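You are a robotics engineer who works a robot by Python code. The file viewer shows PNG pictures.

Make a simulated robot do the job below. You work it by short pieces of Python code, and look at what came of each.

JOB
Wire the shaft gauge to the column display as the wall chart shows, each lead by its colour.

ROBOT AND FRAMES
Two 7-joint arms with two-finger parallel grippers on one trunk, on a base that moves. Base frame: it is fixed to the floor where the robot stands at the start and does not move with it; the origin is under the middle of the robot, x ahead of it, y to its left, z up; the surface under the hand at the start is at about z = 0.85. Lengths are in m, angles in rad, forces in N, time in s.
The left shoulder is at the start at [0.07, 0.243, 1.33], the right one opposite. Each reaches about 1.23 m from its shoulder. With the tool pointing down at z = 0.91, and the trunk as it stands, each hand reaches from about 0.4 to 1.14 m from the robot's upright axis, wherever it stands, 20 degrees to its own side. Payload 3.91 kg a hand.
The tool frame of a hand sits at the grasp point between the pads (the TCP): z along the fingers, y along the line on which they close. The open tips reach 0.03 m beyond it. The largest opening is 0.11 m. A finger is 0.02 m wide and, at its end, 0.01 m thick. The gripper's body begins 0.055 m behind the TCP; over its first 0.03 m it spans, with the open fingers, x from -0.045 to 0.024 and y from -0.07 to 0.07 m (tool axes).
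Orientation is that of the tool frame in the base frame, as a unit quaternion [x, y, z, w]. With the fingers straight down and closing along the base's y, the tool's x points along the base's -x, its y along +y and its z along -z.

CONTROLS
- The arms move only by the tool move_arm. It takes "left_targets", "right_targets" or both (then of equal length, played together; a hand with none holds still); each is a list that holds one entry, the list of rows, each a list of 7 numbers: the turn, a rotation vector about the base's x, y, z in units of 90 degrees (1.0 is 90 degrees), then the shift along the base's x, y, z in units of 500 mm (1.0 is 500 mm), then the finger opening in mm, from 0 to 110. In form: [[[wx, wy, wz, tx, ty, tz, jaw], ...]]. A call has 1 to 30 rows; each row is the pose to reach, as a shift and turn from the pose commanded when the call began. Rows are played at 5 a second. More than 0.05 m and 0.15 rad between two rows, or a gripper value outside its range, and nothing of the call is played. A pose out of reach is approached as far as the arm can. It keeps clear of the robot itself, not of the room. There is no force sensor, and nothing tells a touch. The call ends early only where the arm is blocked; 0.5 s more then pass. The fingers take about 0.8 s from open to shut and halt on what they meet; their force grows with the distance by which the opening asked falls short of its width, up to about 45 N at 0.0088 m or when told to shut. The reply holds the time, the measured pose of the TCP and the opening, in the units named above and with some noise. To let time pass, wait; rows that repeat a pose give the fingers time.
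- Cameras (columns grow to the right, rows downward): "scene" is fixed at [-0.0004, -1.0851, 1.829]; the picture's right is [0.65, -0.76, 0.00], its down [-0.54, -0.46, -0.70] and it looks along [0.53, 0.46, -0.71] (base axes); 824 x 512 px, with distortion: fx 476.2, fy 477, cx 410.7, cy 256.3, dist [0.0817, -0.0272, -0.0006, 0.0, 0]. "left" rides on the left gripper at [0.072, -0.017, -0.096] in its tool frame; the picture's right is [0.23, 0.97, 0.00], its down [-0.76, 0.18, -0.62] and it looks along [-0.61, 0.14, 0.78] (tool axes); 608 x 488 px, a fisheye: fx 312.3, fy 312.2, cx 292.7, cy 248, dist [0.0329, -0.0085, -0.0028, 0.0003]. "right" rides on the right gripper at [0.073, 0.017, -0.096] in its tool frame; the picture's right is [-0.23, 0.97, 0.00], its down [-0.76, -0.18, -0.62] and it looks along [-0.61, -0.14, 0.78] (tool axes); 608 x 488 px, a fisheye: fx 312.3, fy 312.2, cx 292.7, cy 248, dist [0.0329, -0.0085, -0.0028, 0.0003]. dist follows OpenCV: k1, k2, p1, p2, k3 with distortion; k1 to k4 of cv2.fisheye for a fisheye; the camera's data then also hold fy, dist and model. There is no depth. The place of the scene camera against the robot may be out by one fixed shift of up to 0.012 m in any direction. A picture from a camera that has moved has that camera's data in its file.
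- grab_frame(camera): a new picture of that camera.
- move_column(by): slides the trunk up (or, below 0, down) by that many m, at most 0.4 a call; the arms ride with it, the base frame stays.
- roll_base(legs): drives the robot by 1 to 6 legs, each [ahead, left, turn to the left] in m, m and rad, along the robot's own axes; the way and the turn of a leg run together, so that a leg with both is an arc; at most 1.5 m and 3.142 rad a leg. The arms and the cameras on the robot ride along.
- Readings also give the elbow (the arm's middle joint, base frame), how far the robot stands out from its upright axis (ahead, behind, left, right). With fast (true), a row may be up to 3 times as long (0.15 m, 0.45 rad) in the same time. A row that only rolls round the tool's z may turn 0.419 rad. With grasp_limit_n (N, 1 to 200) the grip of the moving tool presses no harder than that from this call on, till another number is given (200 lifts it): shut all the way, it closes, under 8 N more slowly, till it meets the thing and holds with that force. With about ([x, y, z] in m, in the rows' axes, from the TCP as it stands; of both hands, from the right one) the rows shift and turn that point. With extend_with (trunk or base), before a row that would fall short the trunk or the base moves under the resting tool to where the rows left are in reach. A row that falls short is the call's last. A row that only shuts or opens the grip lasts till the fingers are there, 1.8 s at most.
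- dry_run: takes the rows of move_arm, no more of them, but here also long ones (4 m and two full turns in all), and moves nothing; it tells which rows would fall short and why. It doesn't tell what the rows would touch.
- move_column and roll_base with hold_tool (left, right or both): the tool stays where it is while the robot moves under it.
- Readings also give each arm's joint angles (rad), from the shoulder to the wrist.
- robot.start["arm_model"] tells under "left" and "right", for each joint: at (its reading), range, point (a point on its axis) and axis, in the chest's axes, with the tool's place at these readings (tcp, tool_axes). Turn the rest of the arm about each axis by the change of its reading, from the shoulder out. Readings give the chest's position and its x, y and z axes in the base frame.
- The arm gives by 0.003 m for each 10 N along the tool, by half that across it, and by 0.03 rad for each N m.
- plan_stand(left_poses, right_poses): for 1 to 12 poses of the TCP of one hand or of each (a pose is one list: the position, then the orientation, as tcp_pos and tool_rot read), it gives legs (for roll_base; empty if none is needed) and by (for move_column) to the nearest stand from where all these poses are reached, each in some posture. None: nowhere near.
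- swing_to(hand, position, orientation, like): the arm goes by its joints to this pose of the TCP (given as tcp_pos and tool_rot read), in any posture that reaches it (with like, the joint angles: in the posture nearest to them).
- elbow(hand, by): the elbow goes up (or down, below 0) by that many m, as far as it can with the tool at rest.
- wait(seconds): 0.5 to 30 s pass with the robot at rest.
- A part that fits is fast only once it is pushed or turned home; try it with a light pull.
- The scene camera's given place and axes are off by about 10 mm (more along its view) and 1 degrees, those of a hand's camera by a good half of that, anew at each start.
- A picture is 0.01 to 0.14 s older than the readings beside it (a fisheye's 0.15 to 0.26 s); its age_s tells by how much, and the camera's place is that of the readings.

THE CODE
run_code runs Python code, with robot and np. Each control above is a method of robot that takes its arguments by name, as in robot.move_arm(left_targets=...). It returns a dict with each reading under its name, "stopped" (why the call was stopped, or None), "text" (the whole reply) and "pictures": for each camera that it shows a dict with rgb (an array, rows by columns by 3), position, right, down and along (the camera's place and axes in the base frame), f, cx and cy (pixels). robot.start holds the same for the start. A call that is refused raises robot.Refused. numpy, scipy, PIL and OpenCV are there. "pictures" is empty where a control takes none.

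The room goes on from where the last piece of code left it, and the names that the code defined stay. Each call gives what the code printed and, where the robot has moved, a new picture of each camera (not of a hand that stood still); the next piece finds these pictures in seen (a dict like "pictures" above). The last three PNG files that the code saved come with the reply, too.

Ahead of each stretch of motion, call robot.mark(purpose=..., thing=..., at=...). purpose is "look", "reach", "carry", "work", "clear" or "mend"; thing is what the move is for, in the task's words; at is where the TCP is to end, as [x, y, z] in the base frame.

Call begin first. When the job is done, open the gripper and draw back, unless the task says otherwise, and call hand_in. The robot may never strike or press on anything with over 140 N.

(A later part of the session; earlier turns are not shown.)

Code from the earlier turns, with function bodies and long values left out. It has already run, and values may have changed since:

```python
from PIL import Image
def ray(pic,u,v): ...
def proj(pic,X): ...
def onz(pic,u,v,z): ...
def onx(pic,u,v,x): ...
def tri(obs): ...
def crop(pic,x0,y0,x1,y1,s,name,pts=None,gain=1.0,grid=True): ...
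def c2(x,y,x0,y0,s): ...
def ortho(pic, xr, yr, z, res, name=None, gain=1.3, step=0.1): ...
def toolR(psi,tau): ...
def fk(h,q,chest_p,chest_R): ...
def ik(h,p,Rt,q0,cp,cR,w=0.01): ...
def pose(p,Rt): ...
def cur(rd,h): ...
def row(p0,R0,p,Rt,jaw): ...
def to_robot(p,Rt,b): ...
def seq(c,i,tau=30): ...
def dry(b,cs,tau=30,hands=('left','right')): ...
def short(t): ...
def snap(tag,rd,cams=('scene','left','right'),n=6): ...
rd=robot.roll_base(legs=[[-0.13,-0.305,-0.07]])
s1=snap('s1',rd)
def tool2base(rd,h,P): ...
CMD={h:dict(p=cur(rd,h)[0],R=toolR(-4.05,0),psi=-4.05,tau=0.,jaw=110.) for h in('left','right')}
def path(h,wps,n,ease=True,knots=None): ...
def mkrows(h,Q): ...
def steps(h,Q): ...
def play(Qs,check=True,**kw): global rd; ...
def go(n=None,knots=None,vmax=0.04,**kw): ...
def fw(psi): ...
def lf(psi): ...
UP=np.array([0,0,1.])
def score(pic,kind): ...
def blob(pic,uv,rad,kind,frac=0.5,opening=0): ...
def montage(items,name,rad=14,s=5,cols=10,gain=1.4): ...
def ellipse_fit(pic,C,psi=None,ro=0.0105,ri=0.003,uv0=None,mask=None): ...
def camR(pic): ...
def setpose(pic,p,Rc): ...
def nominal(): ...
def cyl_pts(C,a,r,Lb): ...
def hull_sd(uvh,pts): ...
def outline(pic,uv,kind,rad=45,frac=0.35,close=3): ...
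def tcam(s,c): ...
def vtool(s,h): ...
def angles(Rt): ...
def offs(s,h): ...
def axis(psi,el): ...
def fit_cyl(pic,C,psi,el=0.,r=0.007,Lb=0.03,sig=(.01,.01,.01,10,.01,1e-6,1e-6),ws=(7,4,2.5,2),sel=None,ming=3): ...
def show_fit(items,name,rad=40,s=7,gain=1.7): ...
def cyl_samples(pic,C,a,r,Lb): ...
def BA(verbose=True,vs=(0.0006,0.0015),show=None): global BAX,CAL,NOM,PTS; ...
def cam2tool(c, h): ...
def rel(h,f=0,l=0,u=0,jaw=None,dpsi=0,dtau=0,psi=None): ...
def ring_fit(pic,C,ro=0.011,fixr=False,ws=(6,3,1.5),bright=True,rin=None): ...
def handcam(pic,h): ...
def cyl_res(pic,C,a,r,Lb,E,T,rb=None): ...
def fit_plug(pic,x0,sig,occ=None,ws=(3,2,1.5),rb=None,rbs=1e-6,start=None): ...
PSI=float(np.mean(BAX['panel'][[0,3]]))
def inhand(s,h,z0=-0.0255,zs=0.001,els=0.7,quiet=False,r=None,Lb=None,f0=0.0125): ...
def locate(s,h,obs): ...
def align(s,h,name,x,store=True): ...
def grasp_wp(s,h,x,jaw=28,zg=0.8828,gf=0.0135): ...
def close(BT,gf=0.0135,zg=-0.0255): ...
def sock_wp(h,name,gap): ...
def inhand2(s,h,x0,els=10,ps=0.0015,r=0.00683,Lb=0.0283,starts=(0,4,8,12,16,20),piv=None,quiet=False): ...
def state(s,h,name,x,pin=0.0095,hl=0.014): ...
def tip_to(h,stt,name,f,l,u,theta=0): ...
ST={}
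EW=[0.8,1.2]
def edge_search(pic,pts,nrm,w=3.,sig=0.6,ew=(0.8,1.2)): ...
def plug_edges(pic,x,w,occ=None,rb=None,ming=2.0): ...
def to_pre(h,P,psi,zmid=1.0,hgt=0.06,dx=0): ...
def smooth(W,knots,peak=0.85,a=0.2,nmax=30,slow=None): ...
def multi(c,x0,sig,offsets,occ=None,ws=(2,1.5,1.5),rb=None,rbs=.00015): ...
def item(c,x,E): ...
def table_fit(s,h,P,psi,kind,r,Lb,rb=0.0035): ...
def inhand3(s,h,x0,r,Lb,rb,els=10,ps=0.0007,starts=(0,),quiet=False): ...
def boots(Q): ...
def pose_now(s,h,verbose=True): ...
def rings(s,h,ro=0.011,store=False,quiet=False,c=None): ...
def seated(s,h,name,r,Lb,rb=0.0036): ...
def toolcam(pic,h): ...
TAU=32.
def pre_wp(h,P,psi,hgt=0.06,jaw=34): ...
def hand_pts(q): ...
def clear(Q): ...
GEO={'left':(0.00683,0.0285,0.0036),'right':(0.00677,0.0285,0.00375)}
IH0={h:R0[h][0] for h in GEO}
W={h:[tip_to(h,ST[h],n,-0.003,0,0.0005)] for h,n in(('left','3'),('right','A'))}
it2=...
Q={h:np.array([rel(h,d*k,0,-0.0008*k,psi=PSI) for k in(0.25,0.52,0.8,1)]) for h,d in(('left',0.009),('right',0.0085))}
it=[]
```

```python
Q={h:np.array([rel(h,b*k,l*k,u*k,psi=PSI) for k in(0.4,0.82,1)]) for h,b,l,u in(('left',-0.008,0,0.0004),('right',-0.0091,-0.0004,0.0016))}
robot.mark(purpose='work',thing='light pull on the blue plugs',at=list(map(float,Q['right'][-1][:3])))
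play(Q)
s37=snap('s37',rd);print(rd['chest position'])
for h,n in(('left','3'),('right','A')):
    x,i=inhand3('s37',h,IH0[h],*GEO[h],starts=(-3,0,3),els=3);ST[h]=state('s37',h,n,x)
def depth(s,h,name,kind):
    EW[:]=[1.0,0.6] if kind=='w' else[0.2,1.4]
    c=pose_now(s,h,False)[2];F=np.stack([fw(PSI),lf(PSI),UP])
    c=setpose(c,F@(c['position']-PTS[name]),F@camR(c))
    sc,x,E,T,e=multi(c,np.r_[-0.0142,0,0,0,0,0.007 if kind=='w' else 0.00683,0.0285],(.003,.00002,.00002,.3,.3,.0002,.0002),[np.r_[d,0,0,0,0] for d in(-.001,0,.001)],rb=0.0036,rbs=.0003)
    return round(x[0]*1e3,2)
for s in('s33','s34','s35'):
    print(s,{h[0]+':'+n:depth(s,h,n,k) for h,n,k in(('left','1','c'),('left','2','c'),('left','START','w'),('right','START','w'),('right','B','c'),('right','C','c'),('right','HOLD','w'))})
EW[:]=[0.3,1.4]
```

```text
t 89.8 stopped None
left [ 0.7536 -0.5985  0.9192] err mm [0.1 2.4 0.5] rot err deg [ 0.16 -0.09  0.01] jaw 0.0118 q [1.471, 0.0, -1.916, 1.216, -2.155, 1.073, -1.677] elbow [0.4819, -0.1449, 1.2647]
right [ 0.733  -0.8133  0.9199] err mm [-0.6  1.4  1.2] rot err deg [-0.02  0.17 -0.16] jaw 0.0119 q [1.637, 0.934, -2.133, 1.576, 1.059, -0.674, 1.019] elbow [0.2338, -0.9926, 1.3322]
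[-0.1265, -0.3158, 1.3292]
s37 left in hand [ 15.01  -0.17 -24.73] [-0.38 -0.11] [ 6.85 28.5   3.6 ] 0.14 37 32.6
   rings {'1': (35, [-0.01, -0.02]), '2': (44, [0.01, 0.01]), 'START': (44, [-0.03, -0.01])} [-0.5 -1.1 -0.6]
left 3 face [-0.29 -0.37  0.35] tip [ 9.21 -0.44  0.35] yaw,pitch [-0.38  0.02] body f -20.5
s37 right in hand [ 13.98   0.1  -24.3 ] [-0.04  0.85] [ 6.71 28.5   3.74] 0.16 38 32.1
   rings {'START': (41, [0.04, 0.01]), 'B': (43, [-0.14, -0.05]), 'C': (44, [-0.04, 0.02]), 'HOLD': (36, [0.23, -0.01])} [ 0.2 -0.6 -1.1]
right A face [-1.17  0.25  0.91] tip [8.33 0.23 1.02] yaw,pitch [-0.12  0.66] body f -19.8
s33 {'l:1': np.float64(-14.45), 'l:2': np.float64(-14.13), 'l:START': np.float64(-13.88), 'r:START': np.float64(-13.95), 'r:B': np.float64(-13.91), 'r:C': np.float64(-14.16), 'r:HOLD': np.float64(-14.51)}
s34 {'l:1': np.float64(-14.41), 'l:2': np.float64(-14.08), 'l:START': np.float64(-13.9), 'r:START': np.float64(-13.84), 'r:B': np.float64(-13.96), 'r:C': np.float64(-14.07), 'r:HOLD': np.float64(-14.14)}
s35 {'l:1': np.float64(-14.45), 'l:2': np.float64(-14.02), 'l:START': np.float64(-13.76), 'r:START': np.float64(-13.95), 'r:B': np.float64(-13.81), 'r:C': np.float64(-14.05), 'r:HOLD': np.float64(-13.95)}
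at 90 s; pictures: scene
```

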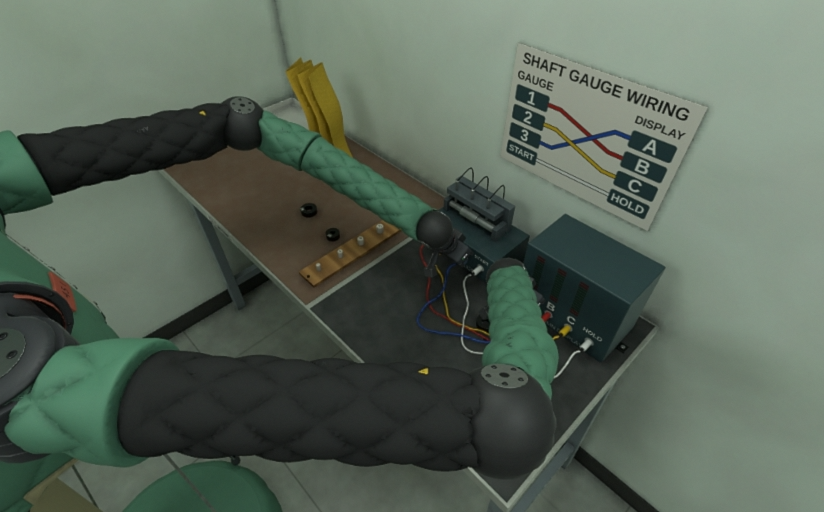

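```python
W={}
for h,dl in(('left',0.06),('right',-0.08)):
    c=CMD[h];W[h]=[(c['p']-0.03*fw(PSI)+0.048*UP,PSI,TAU,34),(c['p']-0.17*fw(PSI)+0.19*UP+dl*lf(PSI),PSI,20,110)]
robot.mark(purpose='clear',thing='blue lead',at=list(map(float,W['right'][-1][0])))
play({h:np.array([rel(h,jaw=32)]) for h in('left','right')})
s38=snap('s38',rd)
print({h[0]+':'+n:depth('s38',h,n,'c') for h,n in(('left','3'),('right','A'))})
play(smooth(W,[0.25,1],peak=0.7,a=0.25))
s39=snap('s39',rd)
for h,nm in(('left','a.png'),('right','b.png')):
    im=Image.fromarray(np.clip(s39[h]['f32'][0:300,40:570]*1.5,0,255).astype(np.uint8)).rotate(180).resize((1325,750),Image.BICUBIC);im.save(nm)
d=np.abs(s39['scene']['f32']-s1['scene']['f32']*s39['scene']['f32'][20:100,720:800].mean()/s1['scene']['f32'][20:100,720:800].mean())
W_=Image.new('RGB',(1500,700));W_.paste(Image.fromarray(s1['scene']['rgb'][50:400,150:525]).resize((750,700),Image.BICUBIC),(0,0));W_.paste(Image.fromarray(s39['scene']['rgb'][50:400,150:525]).resize((750,700),Image.BICUBIC),(750,0));W_.save('c.png')
```

```text
t 90.6 stopped None
left [ 0.7533 -0.5989  0.9183] err mm [-0.2  2.  -0.4] rot err deg [ 0.27 -0.09  0.04] jaw 0.0321 q [1.471, 0.0, -1.916, 1.216, -2.155, 1.075, -1.677] elbow [0.4819, -0.1449, 1.2647]
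right [ 0.7318 -0.8119  0.9202] err mm [-1.8  2.8  1.5] rot err deg [-0.02  0.17 -0.16] jaw 0.0321 q [1.637, 0.935, -2.131, 1.581, 1.056, -0.675, 1.023] elbow [0.2303, -0.9952, 1.3323]
{'l:3': np.float64(-13.72), 'r:A': np.float64(-13.73)}
rows 11 [array([0.033, 0.041]), array([0.033, 0.041])]
t 93.3 stopped None
left [ 0.5891 -0.522   1.1095] err mm [-1.   2.7  0.8] rot err deg [ 0.17 -0.31 -0.11] jaw 0.11 q [1.689, 0.232, -1.768, 1.77, -1.859, 1.365, -1.578] elbow [0.4846, -0.0173, 1.3831]
right [ 0.5561 -0.8752  1.1095] err mm [-0.6  2.6  0.8] rot err deg [0.4  0.26 0.05] jaw 0.1099 q [1.979, 1.316, -2.107, 1.946, 1.389, -1.122, 0.693] elbow [0.0365, -1.08, 1.3766]
at 93 s; pictures: scene, right, left, a.png, b.png, c.png
```

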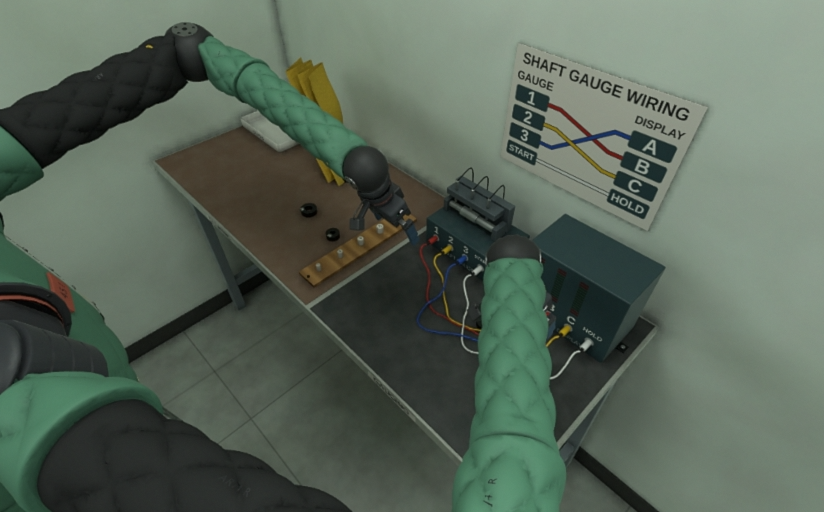

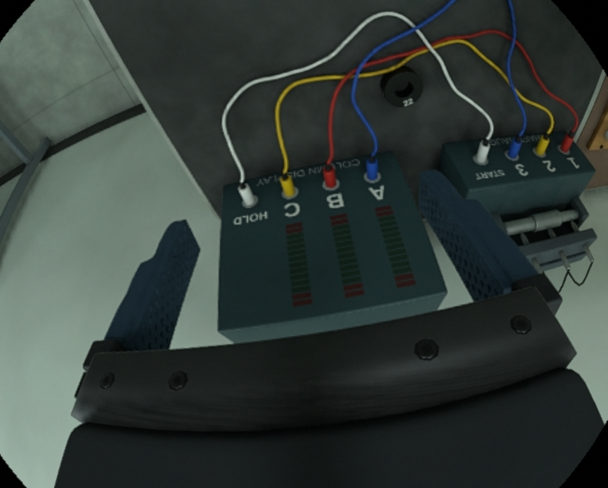

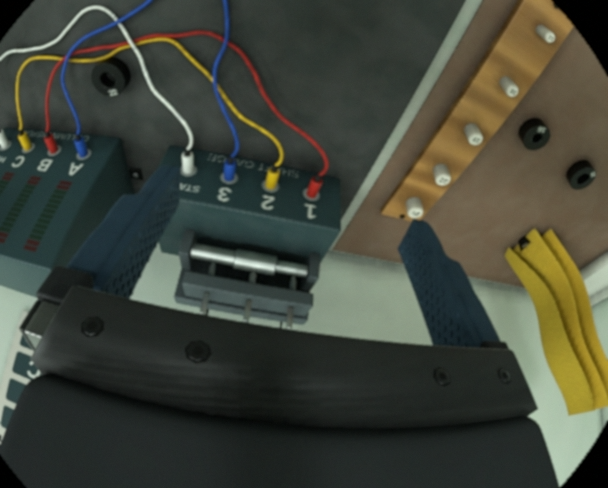

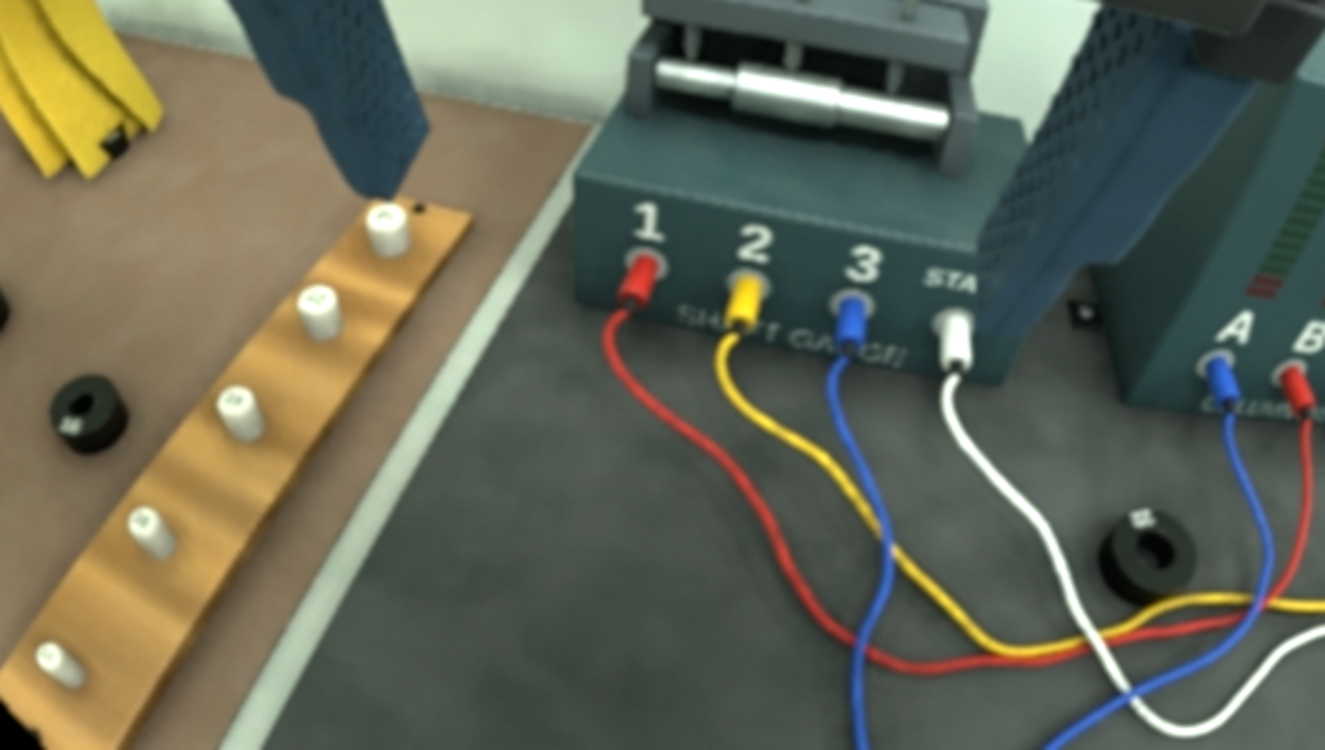

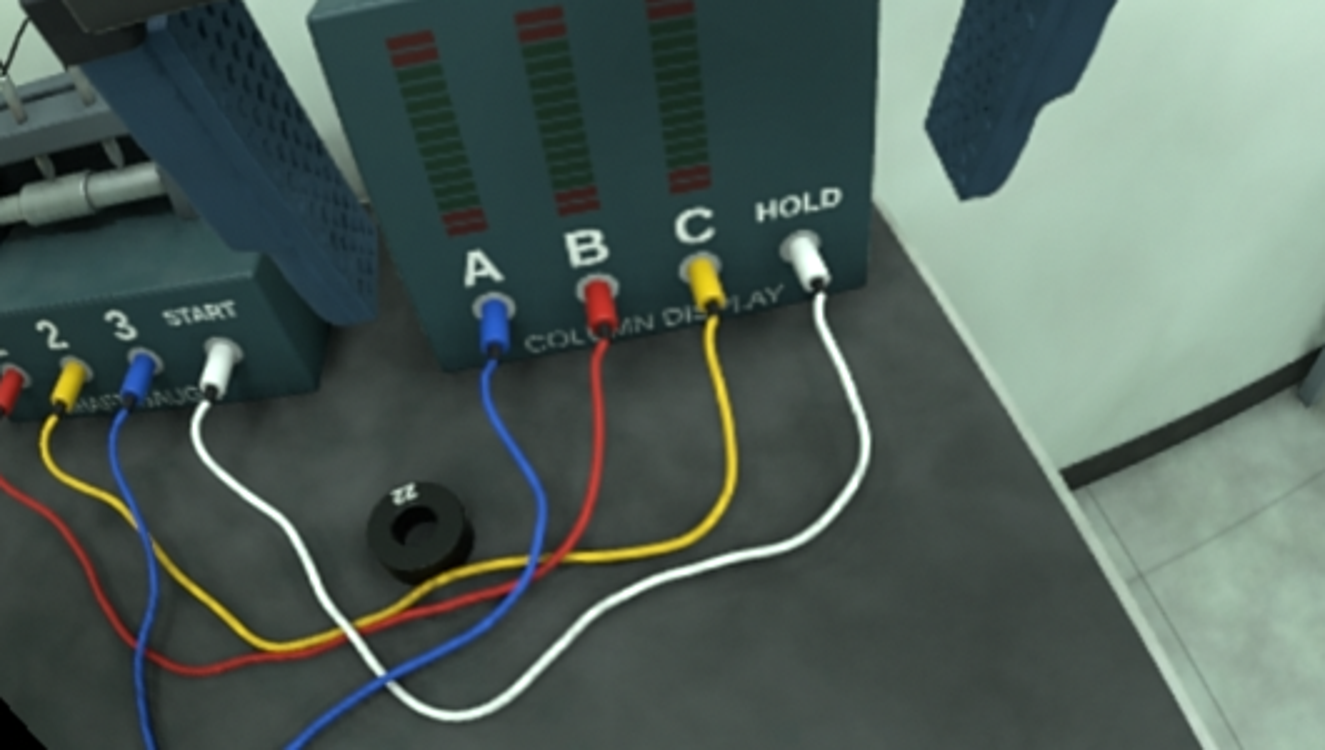

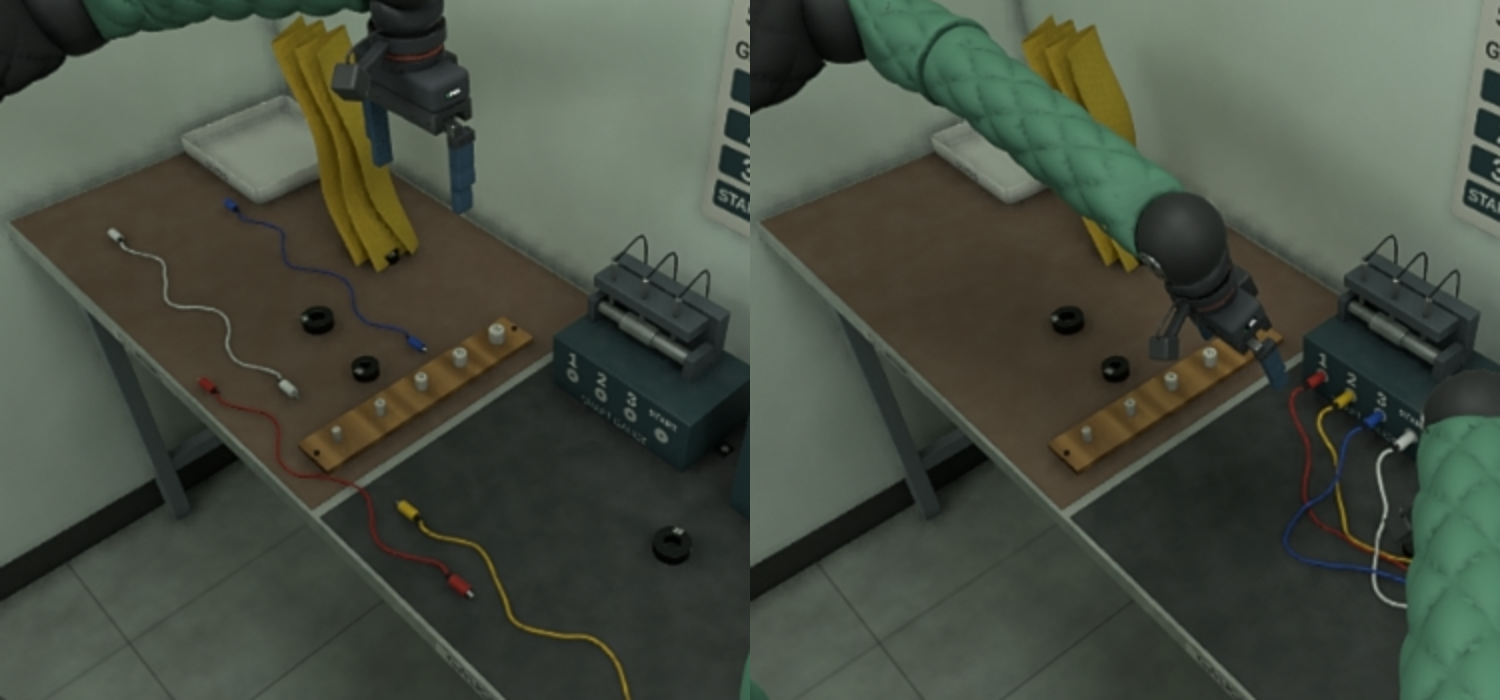

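```python
for n,h in(('lab0','right'),('lab0','left'),('lab1','left'),('lab2','left')):
    c=tcam('s39',h);uv=blob(c,proj(c,PTS[n])[0],8,'bright',0.5);print(n,h,((onz(c,*uv,PTS[n][2])-PTS[n])*1e3).round(1))
print({n:depth('s39','right',n,k) for n,k in(('A','c'),('B','c'),('C','c'),('HOLD','w'))},{n:depth('s39','left',n,k) for n,k in(('1','c'),('2','c'),('3','c'),('START','w'))})
```

```text
lab0 right [-2.5 -0.4  0. ]
lab0 left [0.3 0.  0. ]
lab1 left [-0.3  0.   0. ]
lab2 left [-0.1  2.7  0. ]
{'A': np.float64(-15.03), 'B': np.float64(-15.03), 'C': np.float64(-14.82), 'HOLD': np.float64(-15.13)} {'1': np.float64(-15.48), '2': np.float64(-15.53), '3': np.float64(-15.16), 'START': np.float64(-14.37)}
at 93 s; pictures: none, as the robot has not moved
```

Request:
hand_in()

```text
Handed in.
```

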